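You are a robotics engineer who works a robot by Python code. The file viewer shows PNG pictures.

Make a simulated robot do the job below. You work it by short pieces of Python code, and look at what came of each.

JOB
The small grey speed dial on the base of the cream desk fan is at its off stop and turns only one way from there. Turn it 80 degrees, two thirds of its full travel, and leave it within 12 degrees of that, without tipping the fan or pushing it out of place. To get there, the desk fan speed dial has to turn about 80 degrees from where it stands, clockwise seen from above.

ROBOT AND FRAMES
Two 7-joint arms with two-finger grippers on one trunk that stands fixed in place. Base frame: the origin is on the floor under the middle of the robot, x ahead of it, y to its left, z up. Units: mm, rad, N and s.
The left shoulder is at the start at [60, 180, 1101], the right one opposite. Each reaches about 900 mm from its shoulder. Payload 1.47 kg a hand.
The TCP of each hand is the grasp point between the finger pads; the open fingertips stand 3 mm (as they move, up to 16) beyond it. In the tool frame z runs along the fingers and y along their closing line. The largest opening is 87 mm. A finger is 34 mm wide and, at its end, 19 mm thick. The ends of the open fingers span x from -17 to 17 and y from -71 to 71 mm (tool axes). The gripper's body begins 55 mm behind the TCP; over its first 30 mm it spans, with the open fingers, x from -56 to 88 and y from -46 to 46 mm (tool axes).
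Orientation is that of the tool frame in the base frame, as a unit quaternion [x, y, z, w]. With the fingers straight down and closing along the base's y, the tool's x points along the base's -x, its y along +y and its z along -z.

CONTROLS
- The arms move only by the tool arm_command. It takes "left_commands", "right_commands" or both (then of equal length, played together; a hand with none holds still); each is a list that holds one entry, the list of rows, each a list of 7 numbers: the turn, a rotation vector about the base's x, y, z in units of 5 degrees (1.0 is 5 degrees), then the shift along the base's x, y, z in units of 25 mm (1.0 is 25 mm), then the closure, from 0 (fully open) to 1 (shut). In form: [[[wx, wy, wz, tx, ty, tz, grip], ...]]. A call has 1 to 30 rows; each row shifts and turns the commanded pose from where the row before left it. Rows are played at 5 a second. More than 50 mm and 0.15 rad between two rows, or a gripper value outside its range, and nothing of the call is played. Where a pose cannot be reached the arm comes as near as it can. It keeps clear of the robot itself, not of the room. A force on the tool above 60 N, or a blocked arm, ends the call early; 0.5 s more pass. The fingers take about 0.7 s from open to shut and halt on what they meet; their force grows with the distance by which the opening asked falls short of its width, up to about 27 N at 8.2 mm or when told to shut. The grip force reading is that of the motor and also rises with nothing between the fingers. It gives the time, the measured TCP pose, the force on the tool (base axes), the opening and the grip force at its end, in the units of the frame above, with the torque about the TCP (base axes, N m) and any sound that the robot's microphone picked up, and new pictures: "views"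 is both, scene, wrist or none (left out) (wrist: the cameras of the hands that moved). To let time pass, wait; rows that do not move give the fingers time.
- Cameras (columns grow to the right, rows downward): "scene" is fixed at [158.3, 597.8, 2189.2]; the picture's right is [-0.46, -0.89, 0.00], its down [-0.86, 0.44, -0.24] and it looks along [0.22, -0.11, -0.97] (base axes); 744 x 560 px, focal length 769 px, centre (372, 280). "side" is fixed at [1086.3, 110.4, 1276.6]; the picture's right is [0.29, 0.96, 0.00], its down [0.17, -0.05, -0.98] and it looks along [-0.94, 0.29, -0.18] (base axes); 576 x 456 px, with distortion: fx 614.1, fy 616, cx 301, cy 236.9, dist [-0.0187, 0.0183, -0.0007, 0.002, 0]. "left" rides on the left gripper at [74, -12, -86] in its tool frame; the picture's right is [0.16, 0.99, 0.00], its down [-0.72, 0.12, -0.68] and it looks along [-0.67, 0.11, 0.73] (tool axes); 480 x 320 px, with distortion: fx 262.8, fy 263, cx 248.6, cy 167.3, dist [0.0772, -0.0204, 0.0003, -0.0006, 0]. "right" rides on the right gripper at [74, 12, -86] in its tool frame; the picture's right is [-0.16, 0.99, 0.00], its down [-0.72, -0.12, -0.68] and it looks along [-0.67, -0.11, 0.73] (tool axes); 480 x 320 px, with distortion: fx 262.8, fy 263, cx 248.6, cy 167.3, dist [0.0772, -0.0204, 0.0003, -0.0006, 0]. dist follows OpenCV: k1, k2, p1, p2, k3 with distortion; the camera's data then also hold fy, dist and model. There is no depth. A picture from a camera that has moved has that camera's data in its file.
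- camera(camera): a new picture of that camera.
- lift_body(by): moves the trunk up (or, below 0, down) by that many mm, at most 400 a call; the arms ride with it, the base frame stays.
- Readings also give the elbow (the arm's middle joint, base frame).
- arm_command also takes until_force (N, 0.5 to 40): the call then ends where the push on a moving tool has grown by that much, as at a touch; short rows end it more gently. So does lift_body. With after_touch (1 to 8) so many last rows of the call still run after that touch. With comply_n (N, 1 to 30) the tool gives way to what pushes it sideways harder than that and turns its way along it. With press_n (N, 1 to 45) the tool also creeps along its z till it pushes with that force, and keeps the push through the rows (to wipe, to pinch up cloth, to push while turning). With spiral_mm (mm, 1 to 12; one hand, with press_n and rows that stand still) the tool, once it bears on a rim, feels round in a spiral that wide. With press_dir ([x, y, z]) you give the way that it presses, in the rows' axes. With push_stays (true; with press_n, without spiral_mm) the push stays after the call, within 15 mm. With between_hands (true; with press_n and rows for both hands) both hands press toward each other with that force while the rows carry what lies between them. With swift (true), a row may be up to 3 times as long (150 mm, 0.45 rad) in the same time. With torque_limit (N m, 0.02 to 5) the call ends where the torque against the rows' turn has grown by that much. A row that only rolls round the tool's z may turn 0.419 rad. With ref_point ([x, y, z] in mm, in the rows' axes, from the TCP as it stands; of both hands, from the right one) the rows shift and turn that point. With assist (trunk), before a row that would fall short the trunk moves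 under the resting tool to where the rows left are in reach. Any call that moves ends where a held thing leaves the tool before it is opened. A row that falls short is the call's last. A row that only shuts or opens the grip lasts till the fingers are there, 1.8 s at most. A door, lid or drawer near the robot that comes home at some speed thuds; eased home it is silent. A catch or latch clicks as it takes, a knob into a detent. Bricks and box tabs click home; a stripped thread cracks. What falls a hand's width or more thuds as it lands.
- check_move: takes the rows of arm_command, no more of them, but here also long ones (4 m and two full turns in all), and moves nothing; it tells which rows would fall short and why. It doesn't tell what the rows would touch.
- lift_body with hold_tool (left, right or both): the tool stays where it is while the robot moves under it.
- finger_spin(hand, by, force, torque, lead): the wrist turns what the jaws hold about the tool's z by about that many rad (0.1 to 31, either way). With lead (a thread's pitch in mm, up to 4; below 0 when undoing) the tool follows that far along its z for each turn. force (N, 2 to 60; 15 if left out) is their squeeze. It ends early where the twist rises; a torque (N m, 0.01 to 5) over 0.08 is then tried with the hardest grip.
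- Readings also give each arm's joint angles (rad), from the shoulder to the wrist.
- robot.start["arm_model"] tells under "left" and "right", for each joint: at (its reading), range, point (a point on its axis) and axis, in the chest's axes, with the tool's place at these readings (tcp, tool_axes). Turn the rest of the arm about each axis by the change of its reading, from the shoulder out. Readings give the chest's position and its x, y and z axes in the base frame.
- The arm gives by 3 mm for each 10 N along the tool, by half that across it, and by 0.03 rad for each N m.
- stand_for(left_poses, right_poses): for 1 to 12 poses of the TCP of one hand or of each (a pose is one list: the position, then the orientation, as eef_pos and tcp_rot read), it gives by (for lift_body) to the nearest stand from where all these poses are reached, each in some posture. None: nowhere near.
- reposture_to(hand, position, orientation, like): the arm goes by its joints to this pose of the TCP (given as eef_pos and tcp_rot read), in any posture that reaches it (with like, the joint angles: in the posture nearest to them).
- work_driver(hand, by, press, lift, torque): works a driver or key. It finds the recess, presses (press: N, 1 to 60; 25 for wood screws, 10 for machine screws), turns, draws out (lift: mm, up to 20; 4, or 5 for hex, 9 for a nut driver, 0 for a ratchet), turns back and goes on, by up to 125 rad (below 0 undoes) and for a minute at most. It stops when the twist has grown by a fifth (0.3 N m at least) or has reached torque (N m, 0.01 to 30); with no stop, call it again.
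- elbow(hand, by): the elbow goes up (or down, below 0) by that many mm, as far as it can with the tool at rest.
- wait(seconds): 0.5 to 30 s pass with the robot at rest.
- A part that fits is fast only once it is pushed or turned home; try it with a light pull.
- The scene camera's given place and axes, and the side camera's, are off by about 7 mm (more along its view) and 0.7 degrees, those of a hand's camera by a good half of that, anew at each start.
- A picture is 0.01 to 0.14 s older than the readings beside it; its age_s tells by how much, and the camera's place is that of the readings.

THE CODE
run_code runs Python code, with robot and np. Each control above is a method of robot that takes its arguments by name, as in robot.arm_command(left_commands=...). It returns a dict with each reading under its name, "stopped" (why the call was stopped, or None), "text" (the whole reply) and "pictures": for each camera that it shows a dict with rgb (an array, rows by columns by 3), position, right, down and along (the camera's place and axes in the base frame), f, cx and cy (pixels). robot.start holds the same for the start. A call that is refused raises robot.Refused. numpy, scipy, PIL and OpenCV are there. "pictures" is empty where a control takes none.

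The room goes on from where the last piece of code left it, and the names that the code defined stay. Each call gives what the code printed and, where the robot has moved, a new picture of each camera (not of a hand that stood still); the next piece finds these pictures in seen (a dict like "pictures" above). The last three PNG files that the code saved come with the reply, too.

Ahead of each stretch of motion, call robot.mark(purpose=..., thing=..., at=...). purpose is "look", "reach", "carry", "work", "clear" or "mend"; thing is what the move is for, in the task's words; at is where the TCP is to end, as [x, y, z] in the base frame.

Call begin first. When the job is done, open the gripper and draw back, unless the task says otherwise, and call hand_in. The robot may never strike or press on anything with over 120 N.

Request:
begin()

```text
The code runs in /workdir/runs/start0.
t: 0.0
left_eef_pos: [304.7, 388.2, 1240.8]
left_tcp_rot: [0.0, 1.0, 0.0, 0.001]
left_force: [0.3, 0.3, -0.1]
left_torque: [-0.02, -0.05, 0.0]
left_width: 86.8
left_grasp_force: 0.1
left_joint angles: [0.393, -0.318, 0.052, 1.923, -0.316, 1.422, -0.314]
left_elbow: [-10.6, 272.2, 1446.2]
right_eef_pos: [457.2, 82.4, 1281.8]
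right_tcp_rot: [0.0, 1.0, 0.0, 0.0]
right_force: [-0.7, 0.4, -1.0]
right_torque: [0.02, 0.01, 0.02]
right_width: 86.7
right_grasp_force: 0.2
right_joint angles: [-0.791, 0.51, -0.056, 1.29, -0.229, 1.583, 0.764]
right_elbow: [210.6, -145.0, 1434.3]
trunk travel left (down, up): [-100.0, 130.0]
chest position: [30.1, -0.3, 1101.1]
chest axes: [[1.0, -0.0002, 0.0], [0.0002, 1.0, 0.0], [0.0, 0.0, 1.0]]
at 0 s; pictures: scene, right, left, side
```

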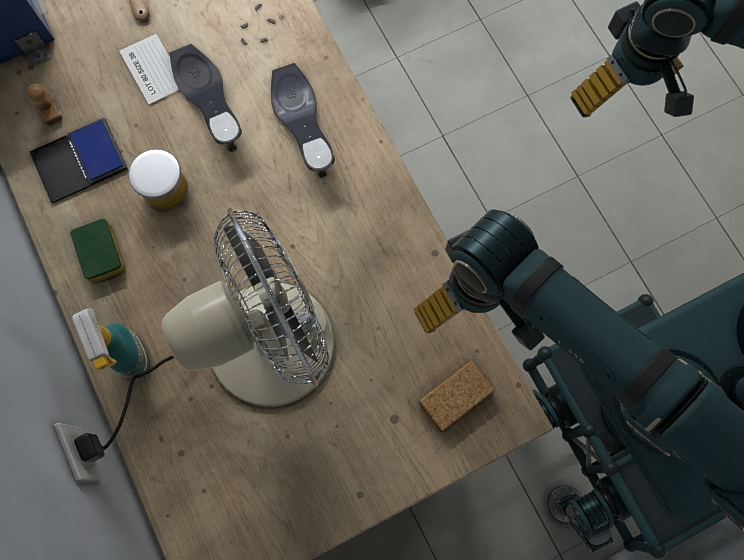

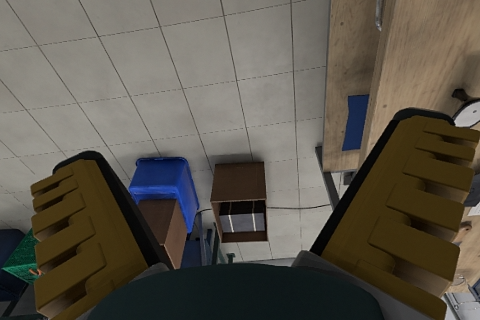

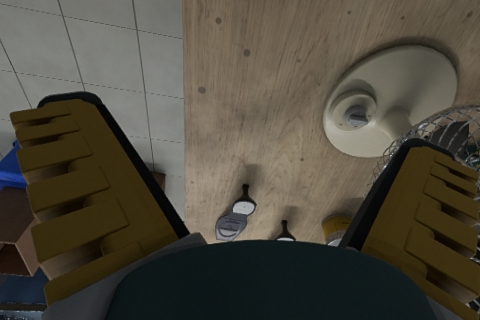

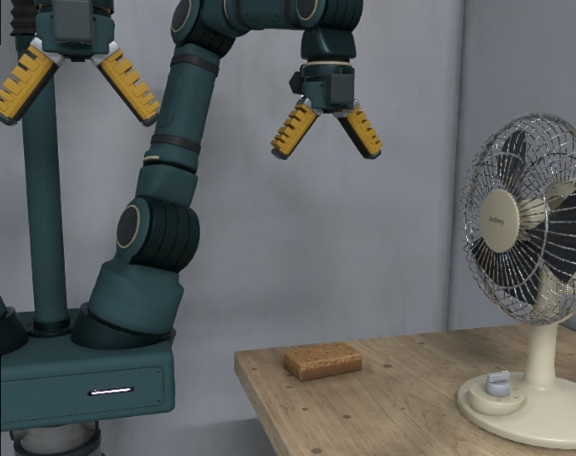

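```python
from PIL import Image
import cv2
S=robot.start
print(S.keys())
for k,p in S['pictures'].items():
    print(k,{a:(b if a!='rgb' else b.shape) for a,b in p.items()})
print(S['arm_model'])
def crop(p,box,s,name):
    im=Image.fromarray(p['rgb'].astype(np.uint8)).crop(box)
    im=im.resize((im.width*s,im.height*s),Image.BICUBIC); im.save(name)
P=S['pictures']
crop(P['side'],(440,330,576,456),7,'a.png')
crop(P['left'],(310,30,470,170),6,'b.png')
crop(P['scene'],(150,190,370,420),4,'c.png')
```

```text
dict_keys(['stopped', 'text', 't', 'left_eef_pos', 'left_tcp_rot', 'left_force', 'left_torque', 'left_width', 'left_grasp_force', 'left_joint angles', 'left_elbow', 'right_eef_pos', 'right_tcp_rot', 'right_force', 'right_torque', 'right_width', 'right_grasp_force', 'right_joint angles', 'right_elbow', 'trunk travel left (down, up)', 'chest position', 'chest axes', 'pictures', 'arm_model'])
scene {'position': array([ 158.3,  597.8, 2189.2]), 'right': array([-0.4551, -0.8905,  0.    ]), 'down': array([-0.8639,  0.4415, -0.2424]), 'along': array([ 0.2158, -0.1103, -0.9702]), 'f': 769.3, 'cx': 372.0, 'cy': 280.0, 'age_s': 0.076, 'rgb': (560, 744, 3)}
right {'position': array([ 382.7,   94.3, 1368.3]), 'right': array([ 1.591e-01,  9.872e-01, -4.000e-04]), 'down': array([ 0.7235, -0.1164,  0.6805]), 'along': array([ 0.6718, -0.1085, -0.7328]), 'f': 262.8, 'cx': 248.6, 'cy': 167.3, 'fy': 263.0, 'dist': array([ 0.0772, -0.0204,  0.0003, -0.0006,  0.    ]), 'model': 'radial', 'age_s': 0.038, 'rgb': (320, 480, 3)}
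left {'position': array([ 231.9,  374.6, 1324.8]), 'right': array([-0.1568,  0.9876,  0.    ]), 'down': array([0.7244, 0.115 , 0.6797]), 'along': array([ 0.6713,  0.1066, -0.7335]), 'f': 262.8, 'cx': 248.6, 'cy': 167.3, 'fy': 263.0, 'dist': array([ 0.0772, -0.0204,  0.0003, -0.0006,  0.    ]), 'model': 'radial', 'age_s': 0.04, 'rgb': (320, 480, 3)}
side {'position': array([1086.3,  110.4, 1276.6]), 'right': array([0.2917, 0.9565, 0.    ]), 'down': array([ 0.1701, -0.0519, -0.9841]), 'along': array([-0.9413,  0.2871, -0.1778]), 'f': 614.1, 'cx': 301.0, 'cy': 236.9, 'fy': 616.0, 'dist': array([-0.0187,  0.0183, -0.0007,  0.002 ,  0.    ]), 'model': 'radial', 'age_s': 0.079, 'rgb': (456, 576, 3)}
{'left': {'at': [0.39322, -0.318, 0.05166, 1.92283, -0.31625, 1.42227, -0.31433], 'range': [[-2.25147, 2.25147], [-1.46608, 2.05949], [-2.56563, 2.56563], [0.03491, 2.56563], [-2.86234, 2.86234], [-2.00713, 2.00713], [-3.00197, 3.00197]], 'point': [[30.0, 122.9, -155.6], [30.0, 179.7, 0.0], [-1.5, 203.0, 101.9], [-41.5, 272.4, 346.7], [61.1, 318.0, 366.0], [276.0, 387.8, 332.2], [276.0, 387.8, 262.2]], 'axis': [[0.0, 0.3429, 0.9394], [-0.3832, 0.8676, -0.3167], [0.2888, -0.2132, -0.9334], [-0.3374, 0.8897, -0.3076], [-0.9406, -0.3055, 0.1481], [-0.3089, 0.9511, 0.0001], [0.0002, 0.0, 1.0]], 'slides': [False, False, False, False, False, False, False], 'tcp': [275.9, 387.8, 139.8], 'tool_axes': [[-1.0, 0.0003, 0.0002], [0.0003, 1.0, 0.0], [-0.0002, 0.0, -1.0]]}, 'right': {'at': [-0.79063, 0.50911, -0.05533, 1.28997, -0.22934, 1.58319, 0.76445], 'range': [[-2.25147, 2.25147], [-1.46608, 2.05949], [-2.56563, 2.56563], [0.03491, 2.56563], [-2.86234, 2.86234], [-2.00713, 2.00713], [-3.00197, 3.00197]], 'point': [[30.0, -122.9, -155.6], [30.0, -179.7, 0.0], [67.4, -176.9, 102.6], [179.3,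 -143.5, 332.1], [262.5, -75.6, 370.0], [427.4, 82.5, 372.9], [427.4, 82.5, 302.9]], 'axis': [[0.0, 0.3429, -0.9394], [-0.7108, 0.6607, 0.2412], [0.3428, 0.026, 0.9391], [-0.6758, 0.7012, 0.2273], [0.722, 0.6918, 0.0125], [-0.6919, 0.722, -0.0001], [0.0001, 0.0, -1.0]], 'slides': [False, False, False, False, False, False, False], 'tcp': [427.4, 82.5, 180.5], 'tool_axes': [[-1.0, 0.0004, -0.0001], [0.0004, 1.0, 0.0], [0.0001, 0.0, -1.0]]}}
at 0 s; pictures: a.png, b.png, c.png
```

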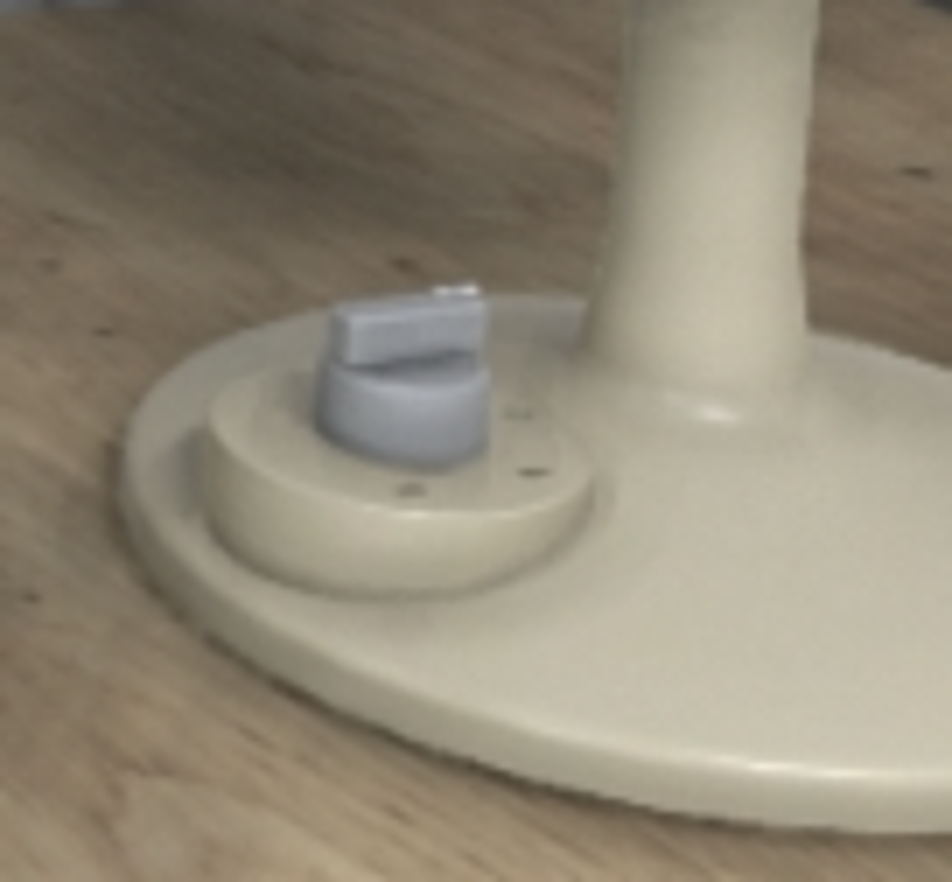

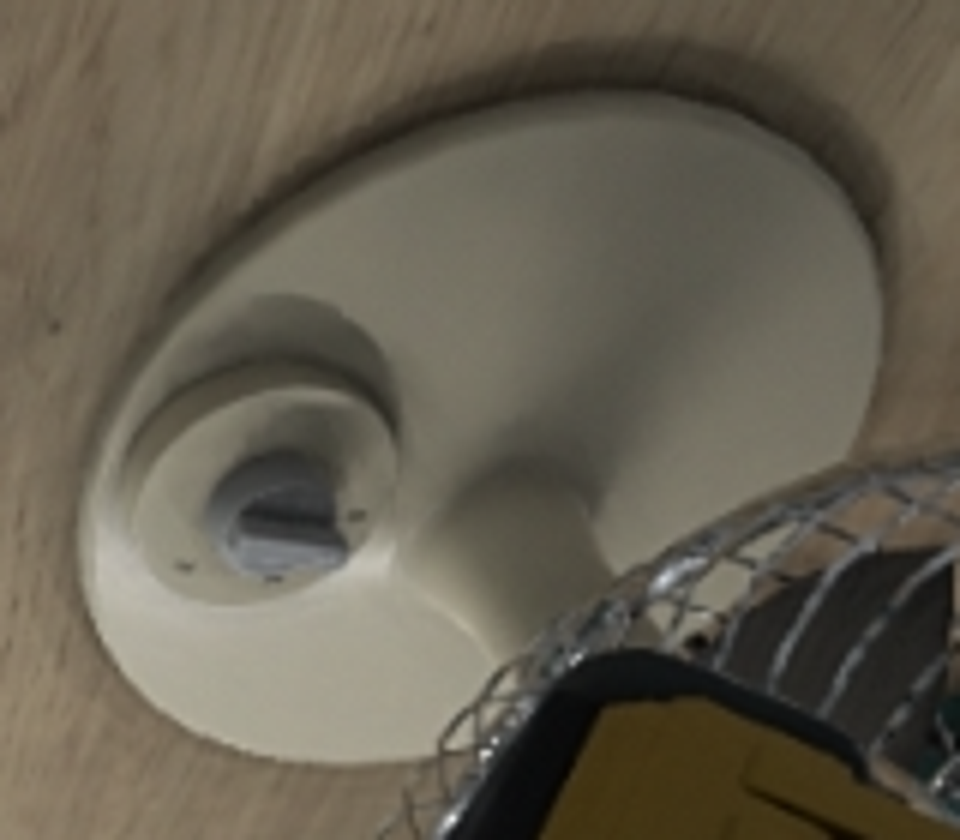

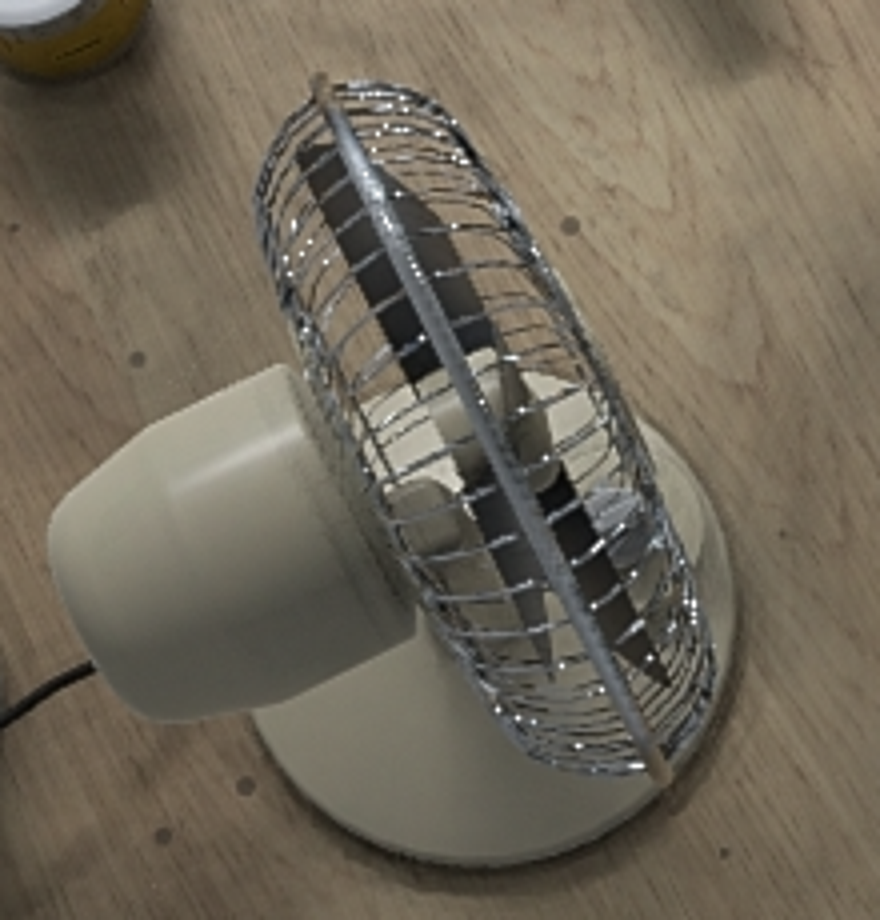

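```python
def K_of(p):
    return np.array([[p['f'],0,p['cx']],[0,p.get('fy',p['f']),p['cy']],[0,0,1.]]), np.array(p.get('dist',np.zeros(5)),float)
def Rof(p):
    return np.array([p['right'],p['down'],p['along']],float)
def ray(p,uv):
    K,d=K_of(p)
    n=cv2.undistortPoints(np.array([[uv]],float),K,d)[0,0]
    v=Rof(p).T@np.array([n[0],n[1],1.]); return np.array(p['position'],float),v/np.linalg.norm(v)
def proj(p,X):
    K,d=K_of(p); X=np.atleast_2d(np.array(X,float))
    c=(X-p['position'])@Rof(p).T
    return cv2.projectPoints(c,np.zeros(3),np.zeros(3),K,d)[0][:,0]
def tri(obs):
    A=np.zeros((3,3));b=np.zeros(3)
    rs=[ray(p,uv) for p,uv in obs]
    for o,v in rs:
        M=np.eye(3)-np.outer(v,v);A+=M;b+=M@o
    X=np.linalg.solve(A,b)
    return X.round(1),[round(float(np.linalg.norm(np.cross(X-o,v))),1) for o,v in rs]
def onz(p,uv,z):
    o,v=ray(p,uv); return o+v*(z-o[2])/v[2]
sd=lambda x,y:(P['side'],(440+x/7-.5,330+y/7-.5))
lf=lambda x,y:(P['left'],(310+x/6-.5,30+y/6-.5))
sc=lambda x,y:(P['scene'],(150+x/4-.5,190+y/4-.5))
print('bar top centre',tri([sd(408,303),lf(293,552)]),tri([sd(408,303),lf(293,552),sc(617,515)]))
print('bar end -y',tri([sd(340,315),lf(243,547)]))
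print('bar end +y',tri([sd(478,293),lf(343,556)]))
print('mark1',tri([sd(410,490),lf(184,567)]))
print('mark2',tri([sd(534,471),lf(274,579)]))
print('mark3',tri([sd(517,413),lf(356,516)]))
crop(P['side'],(430,90,576,456),3,'a.png')
crop(P['left'],(280,0,480,320),3,'b.png')
crop(P['scene'],(270,280,350,370),10,'c.png')
```

```text
bar top centre (array([435.9, 581.5, 961.1]), [3.9, 3.9]) (array([431.1, 584.2, 959.2]), [3.6, 7.1, 6.0])
bar end -y (array([436.2, 567.4, 960.8]), [4.5, 4.5])
bar end +y (array([435.8, 596. , 960.8]), [3.1, 3.1])
mark1 (array([459.4, 567.7, 936. ]), [4.0, 4.0])
mark2 (array([459.2, 594.3, 936.2]), [4.1, 4.1])
mark3 (array([436.2, 607.3, 936.2]), [4.3, 4.3])
at 0 s; pictures: a.png, b.png, c.png
```

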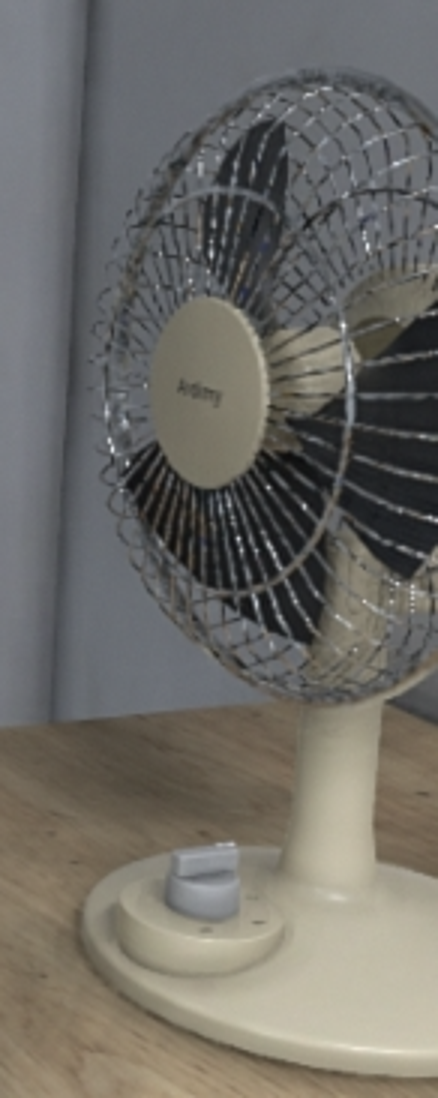

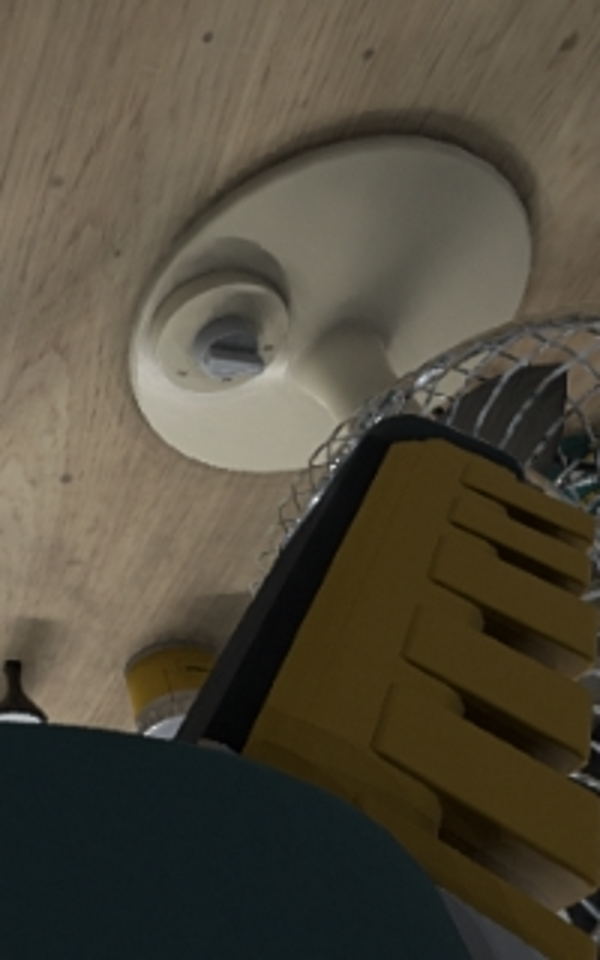

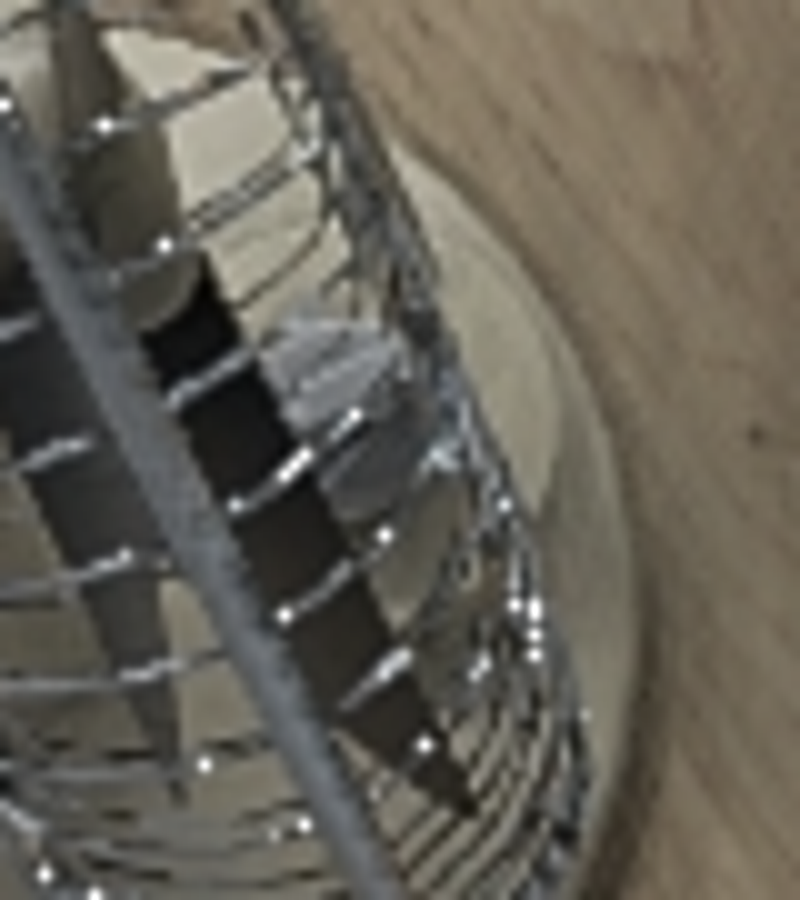

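```python
from scipy.optimize import least_squares
sd3=lambda x,y:(430+x/3-.5,90+y/3-.5)
sc4=lambda x,y:(150+x/4-.5,190+y/4-.5)
ring_sc=[sc4(*q) for q in [(320,78),(345,135),(375,190),(410,265),(460,370),(510,470),(560,570),(610,670),(665,785)]]
ring_sd=[sd3(*q) for q in [(107,400),(125,270),(175,165),(250,95),(320,75),(400,100),(130,540),(190,635),(260,690),(330,705),(400,690)]]
def circ(c,yaw,pit,r,n=720):
    a=np.array([np.cos(yaw)*np.cos(pit),np.sin(yaw)*np.cos(pit),np.sin(pit)])
    u=np.cross([0,0,1],a);u/=np.linalg.norm(u);v=np.cross(a,u)
    t=np.linspace(0,2*np.pi,n)
    return np.array(c)+r*(np.outer(np.cos(t),u)+np.outer(np.sin(t),v))
def dist_curve(p,C,pts):
    q=proj(p,C);out=[]
    A=q[:-1];B=q[1:];D=B-A
    for x in pts:
        t=np.clip(((x-A)*D).sum(1)/((D*D).sum(1)+1e-12),0,1)
        out.append(np.min(np.linalg.norm(A+D*t[:,None]-x,axis=1)))
    return out
def res(x):
    C=circ(x[:3],x[3],x[4],x[5])
    e=proj(P['scene'],C)
    d=np.array(ring_sc[-1])-np.array(ring_sc[0]);d/=np.linalg.norm(d)
    s=e@d
    return dist_curve(P['scene'],C,np.array(ring_sc))+dist_curve(P['side'],C,np.array(ring_sd))+[s.min()-np.array(ring_sc[0])@d,s.max()-np.array(ring_sc[-1])@d]
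r=least_squares(res,[430,610,1150,-np.pi/2,0,125],x_scale=[1,1,1,.01,.01,1]);print(r.x,np.round(r.fun,1))
ring=r.x
def overlay(p,curves,box,s,name):
    im=Image.fromarray(p['rgb'].astype(np.uint8)).crop(box);im=np.array(im.resize((im.width*s,im.height*s),Image.BICUBIC))
    for C,col in curves:
        q=(proj(p,C)+.5-np.array(box[:2]))*s
        for a in q:
            if abs(a).max()<1e4: cv2.circle(im,(int(a[0]),int(a[1])),1,col,-1)
    Image.fromarray(im).save(name)
# base circle
bl=[(310+x/6-.5,30+y/6-.5) for x,y in [(80,530),(115,390),(230,235),(400,130),(600,88),(760,120),(865,220)]]
bs=[(440+x/7-.5,330+y/7-.5) for x,y in [(122,500),(200,630),(400,740),(650,812),(900,832)]]
bc=[sc4(*q) for q in [(255,715),(330,810),(480,866),(620,820),(715,700),(737,590)]]
def hc(c,r,n=360):
    t=np.linspace(0,2*np.pi,n);return np.array(c)+r*np.c_[np.cos(t),np.sin(t),0*t]
def res2(x):
    C=hc(x[:3],x[3]);return dist_curve(P['left'],C,np.array(bl))+dist_curve(P['side'],C,np.array(bs))+dist_curve(P['scene'],C,np.array(bc))
r2=least_squares(res2,[430,630,900,100]);print(r2.x,np.round(r2.fun,1))
base=r2.x
ax=np.array([np.cos(ring[3])*np.cos(ring[4]),np.sin(ring[3])*np.cos(ring[4]),np.sin(ring[4])])
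cur=[(circ(ring[:3],*ring[3:],n=120),(255,0,0)),(hc(base[:3],base[3],90),(0,255,0)),(circ(ring[:3]+ax*40,ring[3],ring[4],80,n=90),(0,0,255)),(circ(ring[:3]+ax*42,ring[3],ring[4],36,n=60),(0,255,255))]
overlay(P['side'],cur,(430,90,576,456),3,'a.png')
overlay(P['left'],cur,(280,0,480,320),3,'b.png')
overlay(P['scene'],cur,(150,190,370,420),4,'c.png')
```

```text
[ 4.26880591e+02  6.10562539e+02  1.15705850e+03 -1.56863077e+00
  1.37252049e-02  1.33689403e+02] [0.9 0.  1.  0.7 0.4 0.3 0.1 0.5 2.7 2.  0.5 1.2 1.7 0.4 0.7 2.7 0.1 1.4
 1.7 0.8 0.7 0.2]
[436.05410176 651.16155082 898.59113715 108.08493695] [1.7 2.2 1.6 2.6 4.  3.8 0.7 3.  2.6 1.3 0.6 1.2 0.5 1.6 5.  4.2 1.6 0.5]
at 0 s; pictures: a.png, b.png, c.png
```

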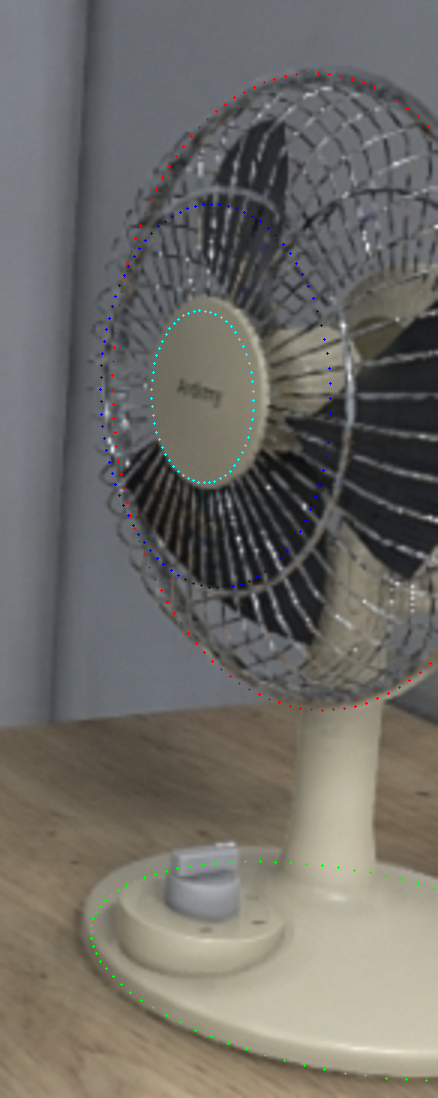

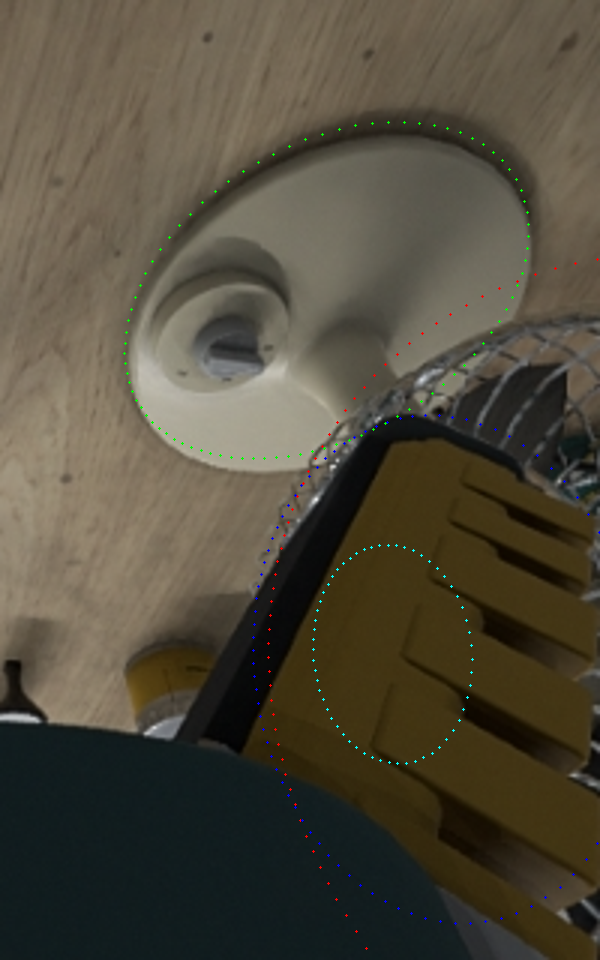

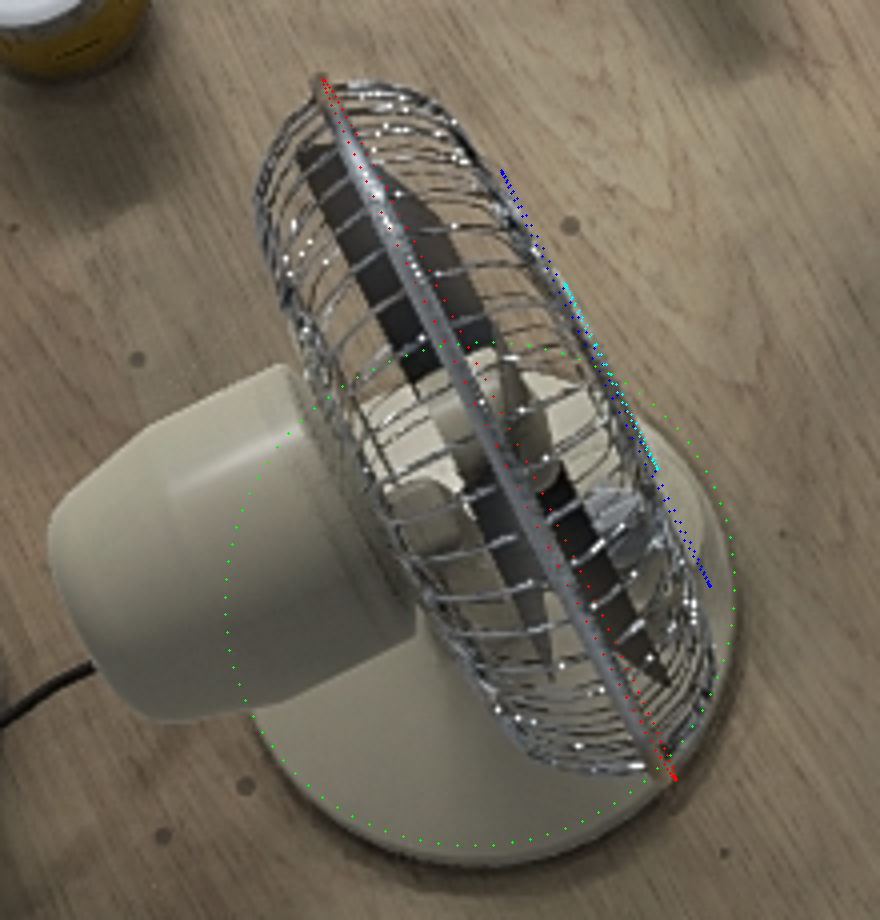

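```python
crop(P['side'],(250,0,410,170),6,'a.png')
crop(P['scene'],(550,0,744,140),5,'b.png')
crop(P['scene'],(400,195,580,360),5,'c.png')
```

```text
at 0 s; pictures: a.png, b.png, c.png
```

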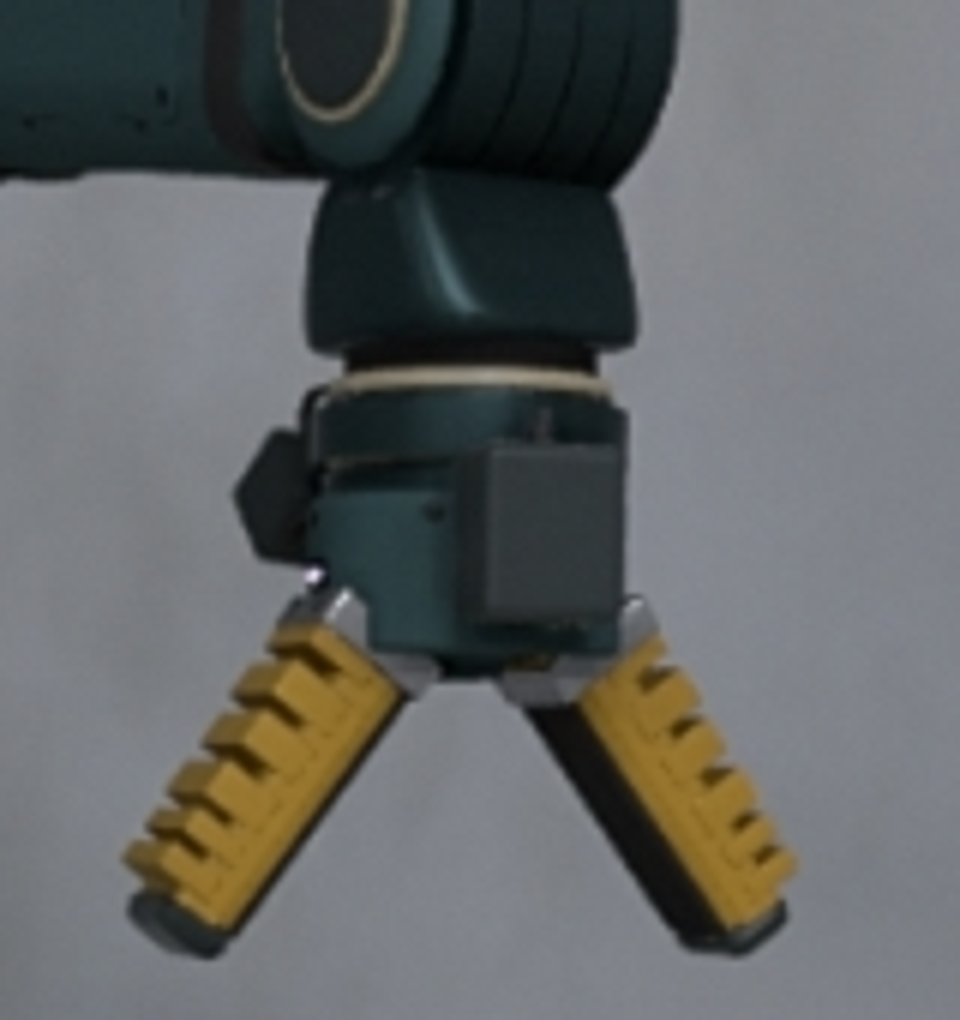

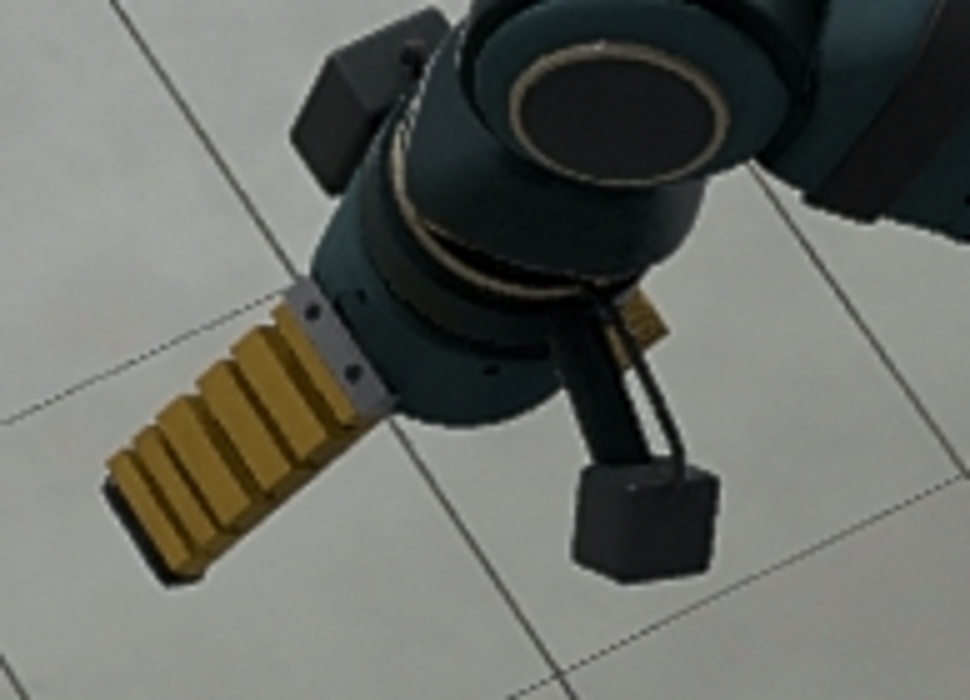

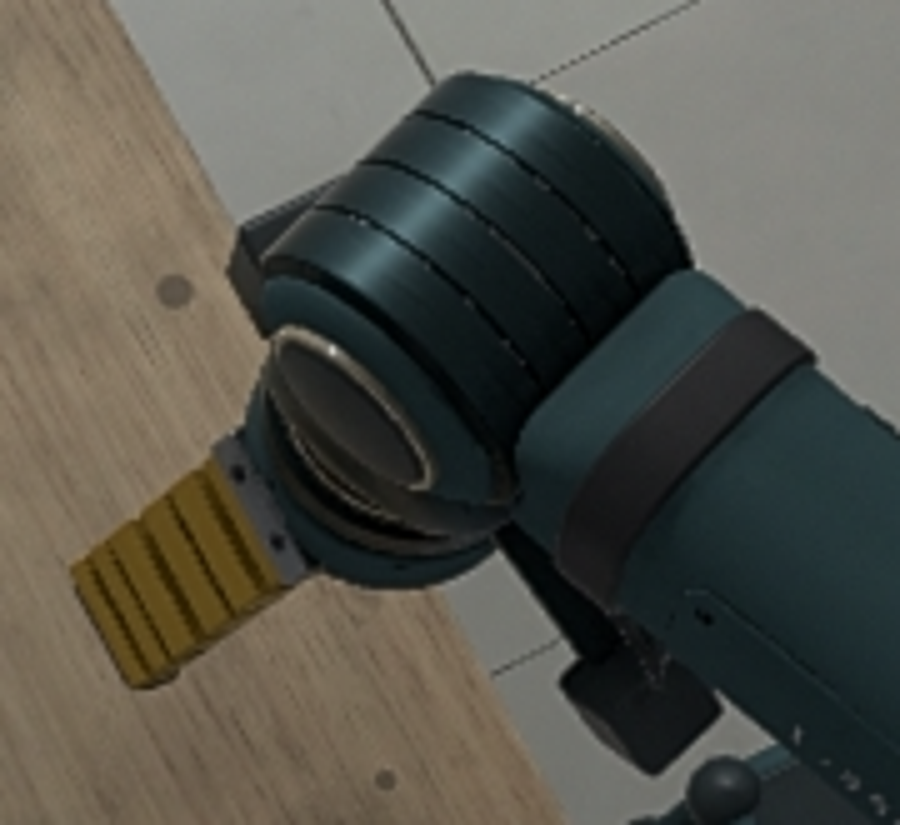

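```python
from scipy.spatial.transform import Rotation as Rot, Slerp
print('cork',onz(P['scene'],(455,395),925),tri([(P['scene'],(455,393)),(P['side'],(322,352))]))
print('heel1',tri([(P['scene'],(318,154)),(P['left'],(243,207))]),'heel2',tri([(P['scene'],(224,127)),(P['left'],(285,240))]))
print('table corner',tri([(P['scene'],(552,430)),(P['side'],(235,352))]))
print('table edge',onz(P['scene'],(400,155),897),onz(P['left'],(184,100),897))
def Rtool(head,th,up):
    h=np.radians(head);t=np.radians(th)
    z=np.array([np.cos(h)*np.cos(t),np.sin(h)*np.cos(t),-np.sin(t)])
    x=np.array([np.cos(h)*np.sin(t),np.sin(h)*np.sin(t),np.cos(t)])*(1 if up else -1)
    return np.c_[x,np.cross(z,x),z]
def boxpts(lo,hi,n=5):
    return np.array(np.meshgrid(*[np.linspace(a,b,n) for a,b in zip(lo,hi)])).reshape(3,-1).T
t=np.linspace(0,2*np.pi,24)
body=np.vstack([np.c_[r*np.cos(t),r*np.sin(t),0*t+z] for z,r in [(-55,35),(-85,36),(-122,36),(-130,42),(-160,45),(-192,55),(-230,45)]])
Rc=np.array([[0.16,0.99,0],[-0.72,0.12,-0.68],[-0.67,0.11,0.73]])
cam=np.array([74,-12,-86])+boxpts([-14,-14,-26],[14,14,2])@Rc
hand=np.vstack([body,cam,boxpts([-56,-18,-110],[-30,18,-64]),boxpts([-17,-40,-55],[17,40,15])])
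D=np.array([435,582,958.])
def clear(pos,R):
    W=pos+hand@R.T
    rad=np.hypot(W[:,0]-432,W[:,2]-1158)-136; dy=np.abs(W[:,1]-611)-41
    d=np.where((rad>0)&(dy>0),np.hypot(rad,dy),np.maximum(rad,dy))
    return round(d.min()),round(W[:,2].min()-898)
for up,ths in [(1,[5,10,15,20]),(0,[25,30,35,40])]:
    for th in ths:
        print(up,th,[(h,clear(D,Rtool(h,th,up))) for h in (140,130,120,90,60,50,40)])
def rows_between(p0,R0,p1,R1,n,g):
    rv=Rot.from_matrix(R1@R0.T).as_rotvec()/n/np.radians(5); d=(np.array(p1)-p0)/n/25
    return [[*map(float,rv),*map(float,d),float(g)] for _ in range(n)]
p0=np.array(S['left_eef_pos']);R0=Rot.from_quat(S['left_tcp_rot']).as_matrix()
for up,th in [(1,12),(0,32)]:
    R1=Rtool(130,th,up);pre=D-R1[:,2]*70
    rows=rows_between(p0,R0,pre,R1,16,.3)+rows_between(pre,R1,D,R1,3,.3)+rows_between(D,R1,D,Rtool(50,th,up),10,.3)
    print(up,np.degrees(Rot.from_matrix(R1@R0.T).magnitude()),robot.check_move(left_commands=[rows])['text'])
```

```text
cork [205.47683825 421.46892674 925.        ] (array([207.3, 416.6, 922.2]), [3.1, 3.1])
heel1 (array([670.4, 436.3, 969.5]), [4.3, 4.3]) heel2 (array([793. , 559.2, 961.3]), [3.4, 3.4])
table corner (array([ 82.2, 298.6, 889.6]), [2.2, 2.2])
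table edge [629.75867795 300.09220205 897.        ] [480.21800571 297.62054871 897.        ]
1 5 [(140, (31, 10)), (130, (38, 10)), (120, (41, 10)), (90, (46, 10)), (60, (33, 10)), (50, (22, 10)), (40, (11, 10))]
1 10 [(140, (26, 16)), (130, (33, 16)), (120, (36, 16)), (90, (41, 16)), (60, (26, 16)), (50, (16, 16)), (40, (6, 16))]
1 15 [(140, (20, 22)), (130, (26, 22)), (120, (30, 22)), (90, (36, 22)), (60, (19, 22)), (50, (10, 22)), (40, (0, 22))]
1 20 [(140, (14, 29)), (130, (19, 29)), (120, (24, 29)), (90, (29, 29)), (60, (12, 29)), (50, (3, 29)), (40, (-5, 29))]
0 25 [(140, (-4, 6)), (130, (3, 6)), (120, (9, 6)), (90, (22, 6)), (60, (9, 6)), (50, (3, 6)), (40, (-4, 6))]
0 30 [(140, (-8, 18)), (130, (-3, 18)), (120, (3, 18)), (90, (15, 18)), (60, (3, 18)), (50, (-3, 18)), (40, (-8, 18))]
0 35 [(140, (-13, 30)), (130, (-8, 30)), (120, (-3, 30)), (90, (8, 30)), (60, (-3, 30)), (50, (-8, 30)), (40, (-13, 30))]
0 40 [(140, (-17, 37)), (130, (-14, 37)), (120, (-10, 37)), (90, (1, 37)), (60, (-10, 37)), (50, (-14, 37)), (40, (-17, 37))]
1 90.5406538104626 left hand would fall short: row 29 (row 29: joint 5 at its end (1 is at the shoulder); short by 0.0 mm and 0.122 rad; another posture of the arm reaches the last pose; with assist the robot looks for a place from which the rows are in reach)
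0 136.58912100505447 every row is in reach
at 0 s; pictures: scene, side
```

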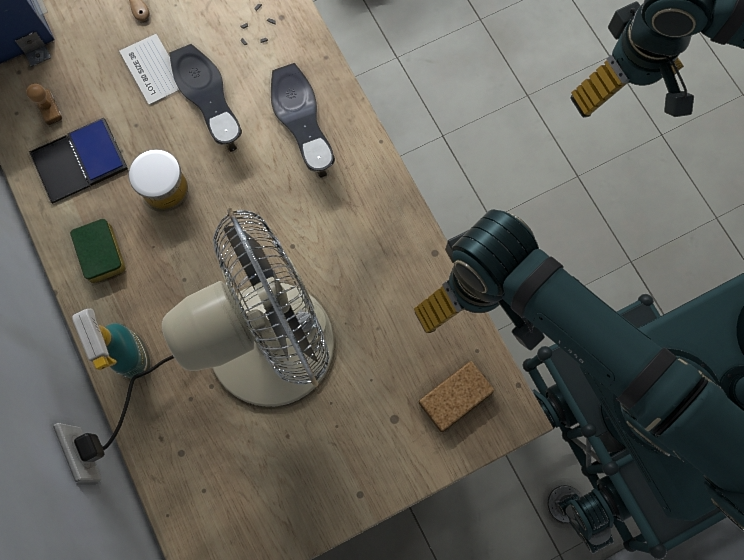

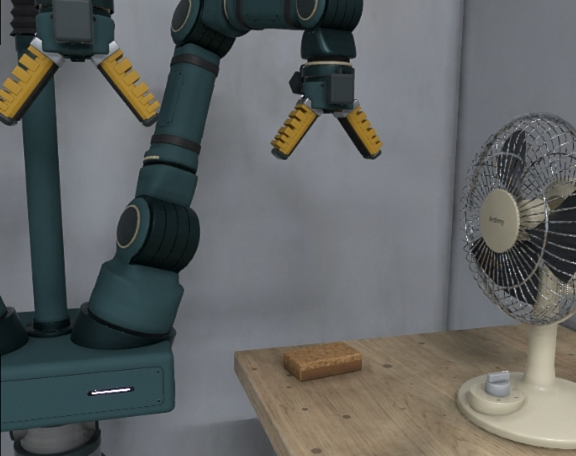

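```python
def rows_from(poses,gs):
    out=[]
    for (pa,Ra),(pb,Rb),g in zip(poses[:-1],poses[1:],gs):
        rv=Rot.from_matrix(Rb@Ra.T).as_rotvec()/np.radians(5)
        out.append([*map(float,rv),*map(float,(pb-pa)/25),float(g)])
    return out
def ease(n):
    s=np.linspace(0,1,n+1); return 0.35*s+0.65*(3*s*s-2*s**3)
def bez(pa,Ra,pc,pb,Rb,n):
    sl=Slerp([0,1],Rot.from_matrix([Ra,Rb]))
    return [((1-s)**2*pa+2*s*(1-s)*pc+s*s*pb,sl(min(1,s)).as_matrix()) for s in ease(n)]
pre=np.array([478,533,990.]);Rpre=Rtool(128,18,1)
way=bez(p0,R0,np.array([450,430,1080.]),pre,Rpre,15)
print([clear(*q) for q in way])
print([(q[0]-q[1][:,2]*192).round().tolist() for q in way])
rw=rows_from(way,np.linspace(0,.35,15))
print(np.abs(np.array(rw)[:,:3]).max(),np.linalg.norm(np.array(rw)[:,:3],axis=1).max()*np.radians(5))
for h0,th in [(134,12),(136,12),(138,12),(140,12),(136,10),(138,10)]:
    R1=Rtool(h0,th,1)
    rows=rw+rows_between(pre,Rpre,D,R1,3,.35)+rows_between(D,R1,D,Rtool(h0-84,th,1),12,.35)
    print(h0,th,robot.check_move(left_commands=[rows])['text'])
```

```text
[(142, 328), (139, 316), (133, 300), (126, 280), (118, 257), (108, 232), (97, 208), (85, 183), (73, 161), (59, 140), (46, 122), (33, 106), (22, 93), (20, 80), (27, 67), (30, 59)]
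[[304.0, 388.0, 1433.0], [320.0, 387.0, 1423.0], [344.0, 386.0, 1407.0], [372.0, 384.0, 1387.0], [403.0, 382.0, 1362.0], [436.0, 380.0, 1334.0], [468.0, 378.0, 1303.0], [498.0, 376.0, 1269.0], [524.0, 375.0, 1234.0], [546.0, 374.0, 1199.0], [563.0, 375.0, 1165.0], [575.0, 377.0, 1133.0], [583.0, 380.0, 1104.0], [588.0, 383.0, 1080.0], [590.0, 387.0, 1062.0], [590.0, 389.0, 1049.0]]
1.1793930110897206 0.13366499754950417
134 12 every row is in reach
136 12 every row is in reach
138 12 every row is in reach
140 12 every row is in reach
136 10 every row is in reach
138 10 every row is in reach
at 0 s; pictures: scene, side
```

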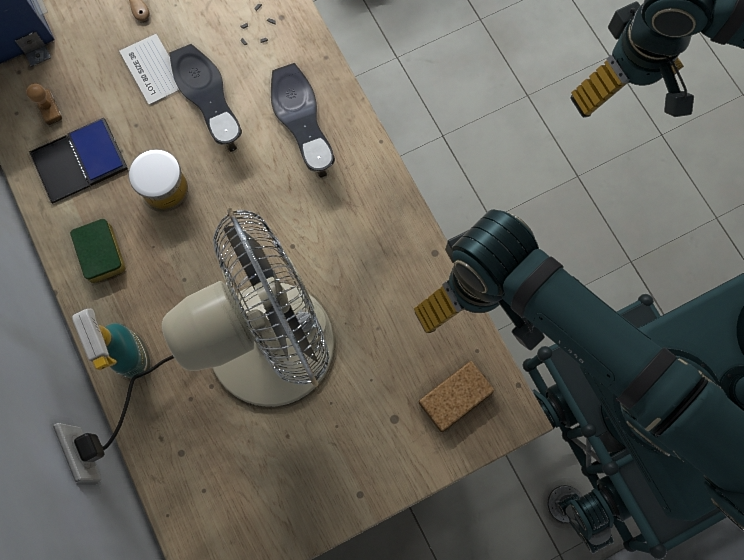

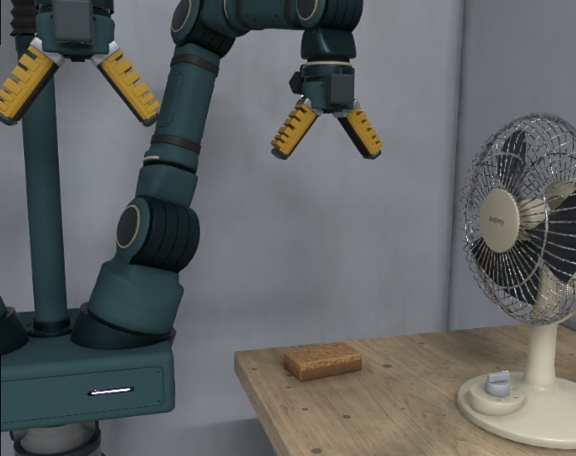

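```python
pre=np.array([478,531,988.]);Rpre=Rtool(129,17,1)
way=bez(p0,R0,np.array([460,420,1045.]),pre,Rpre,16)
print([clear(*q) for q in way])
rw=rows_from(way,np.minimum(np.linspace(0.03,.45,16),.35))
print(robot.check_move(left_commands=[rw])['text'])
robot.mark(purpose='reach',thing='desk fan speed dial',at=pre.tolist())
r=robot.arm_command(left_commands=[rw],views='both')
print(r['text'])
P1=r['pictures']
```

```text
[(142, 328), (139, 315), (135, 298), (130, 276), (124, 252), (116, 226), (106, 201), (96, 176), (85, 154), (72, 134), (60, 116), (47, 102), (35, 91), (28, 82), (28, 70), (31, 61), (32, 55)]
every row is in reach
t: 3.9
left_eef_pos: [478.8, 530.8, 988.2]
left_tcp_rot: [0.346, 0.725, 0.257, -0.537]
left_force: [0.2, 0.1, -0.2]
left_torque: [-0.02, 0.0, -0.02]
left_width: 57.9
left_grasp_force: 3.8
left_joint angles: [0.311, 0.855, -0.113, 1.438, -1.321, 1.696, -0.627]
left_elbow: [341.5, 341.9, 1268.4]
right_eef_pos: [457.2, 82.4, 1281.8]
right_tcp_rot: [0.0, 1.0, 0.0, 0.0]
right_force: [-0.3, 0.0, 0.1]
right_torque: [0.0, 0.0, -0.01]
right_width: 86.7
right_grasp_force: 0.1
right_joint angles: [-0.791, 0.51, -0.056, 1.29, -0.229, 1.583, 0.764]
right_elbow: [210.6, -145.0, 1434.3]
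left joints allow a turn about the tool's z of: [2.269, -3.665]
trunk travel left (down, up): [-100.0, 130.0]
chest position: [30.1, -0.3, 1101.1]
chest axes: [[1.0, 0.0, 0.0], [0.0, 1.0, 0.0], [0.0, 0.0, 1.0]]
at 4 s; pictures: scene, left, side
```

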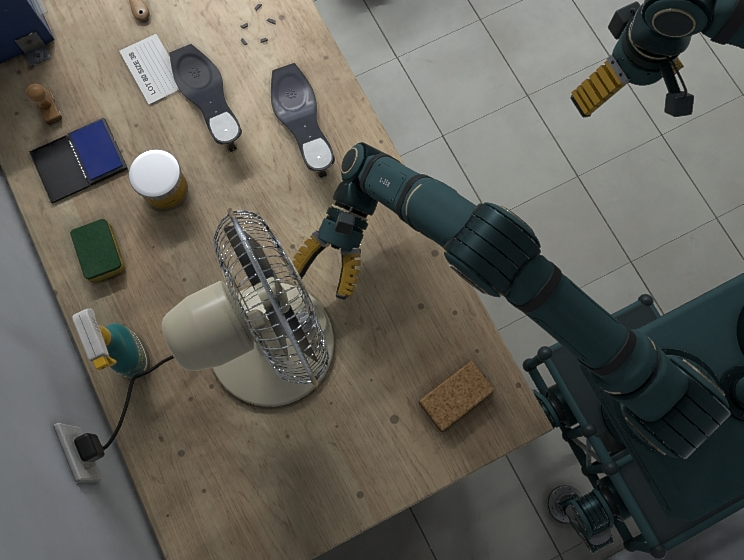

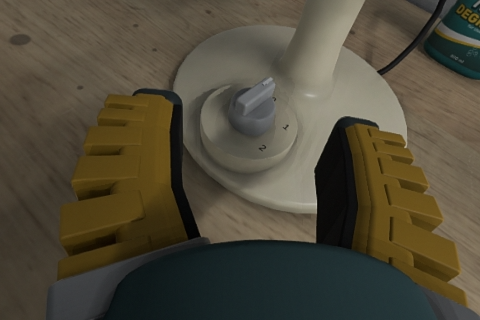

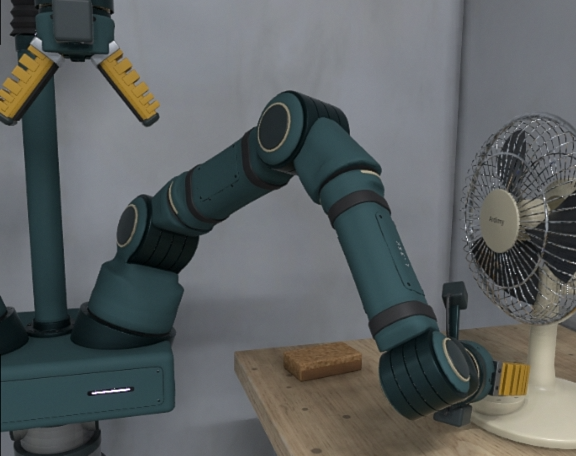

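```python
print({a:b for a,b in P1['left'].items() if a!='rgb'})
crop(P1['left'],(190,60,310,180),8,'a.png')
crop(P1['side'],(420,270,576,456),5,'b.png')
crop(P1['scene'],(270,130,400,320),5,'c.png')
for X in [(435.9,581.5,961.1),(459.4,567.7,936),(459.2,594.3,936.2),(436.2,607.3,936.2)]:
    print((proj(P1['left'],X)[0]+.5-(190,60))*8)
```

```text
{'position': array([ 506.4,  476. , 1081.8]), 'right': array([0.7391, 0.656 , 0.1525]), 'down': array([ 0.6323, -0.5977, -0.4931]), 'along': array([-0.2324,  0.4609, -0.8565]), 'f': 262.8, 'cx': 248.6, 'cy': 167.3, 'fy': 263.0, 'dist': array([ 0.0772, -0.0204,  0.0003, -0.0006,  0.    ]), 'model': 'radial', 'age_s': 0.044}
Traceback (most recent call last):
  File "code8", line 4, in <module>
    crop(P1['side'],(420,270,576,456),5,'b.png')
         ~~^^^^^^^^
KeyError: 'side'
at 4 s; pictures: a.png
```

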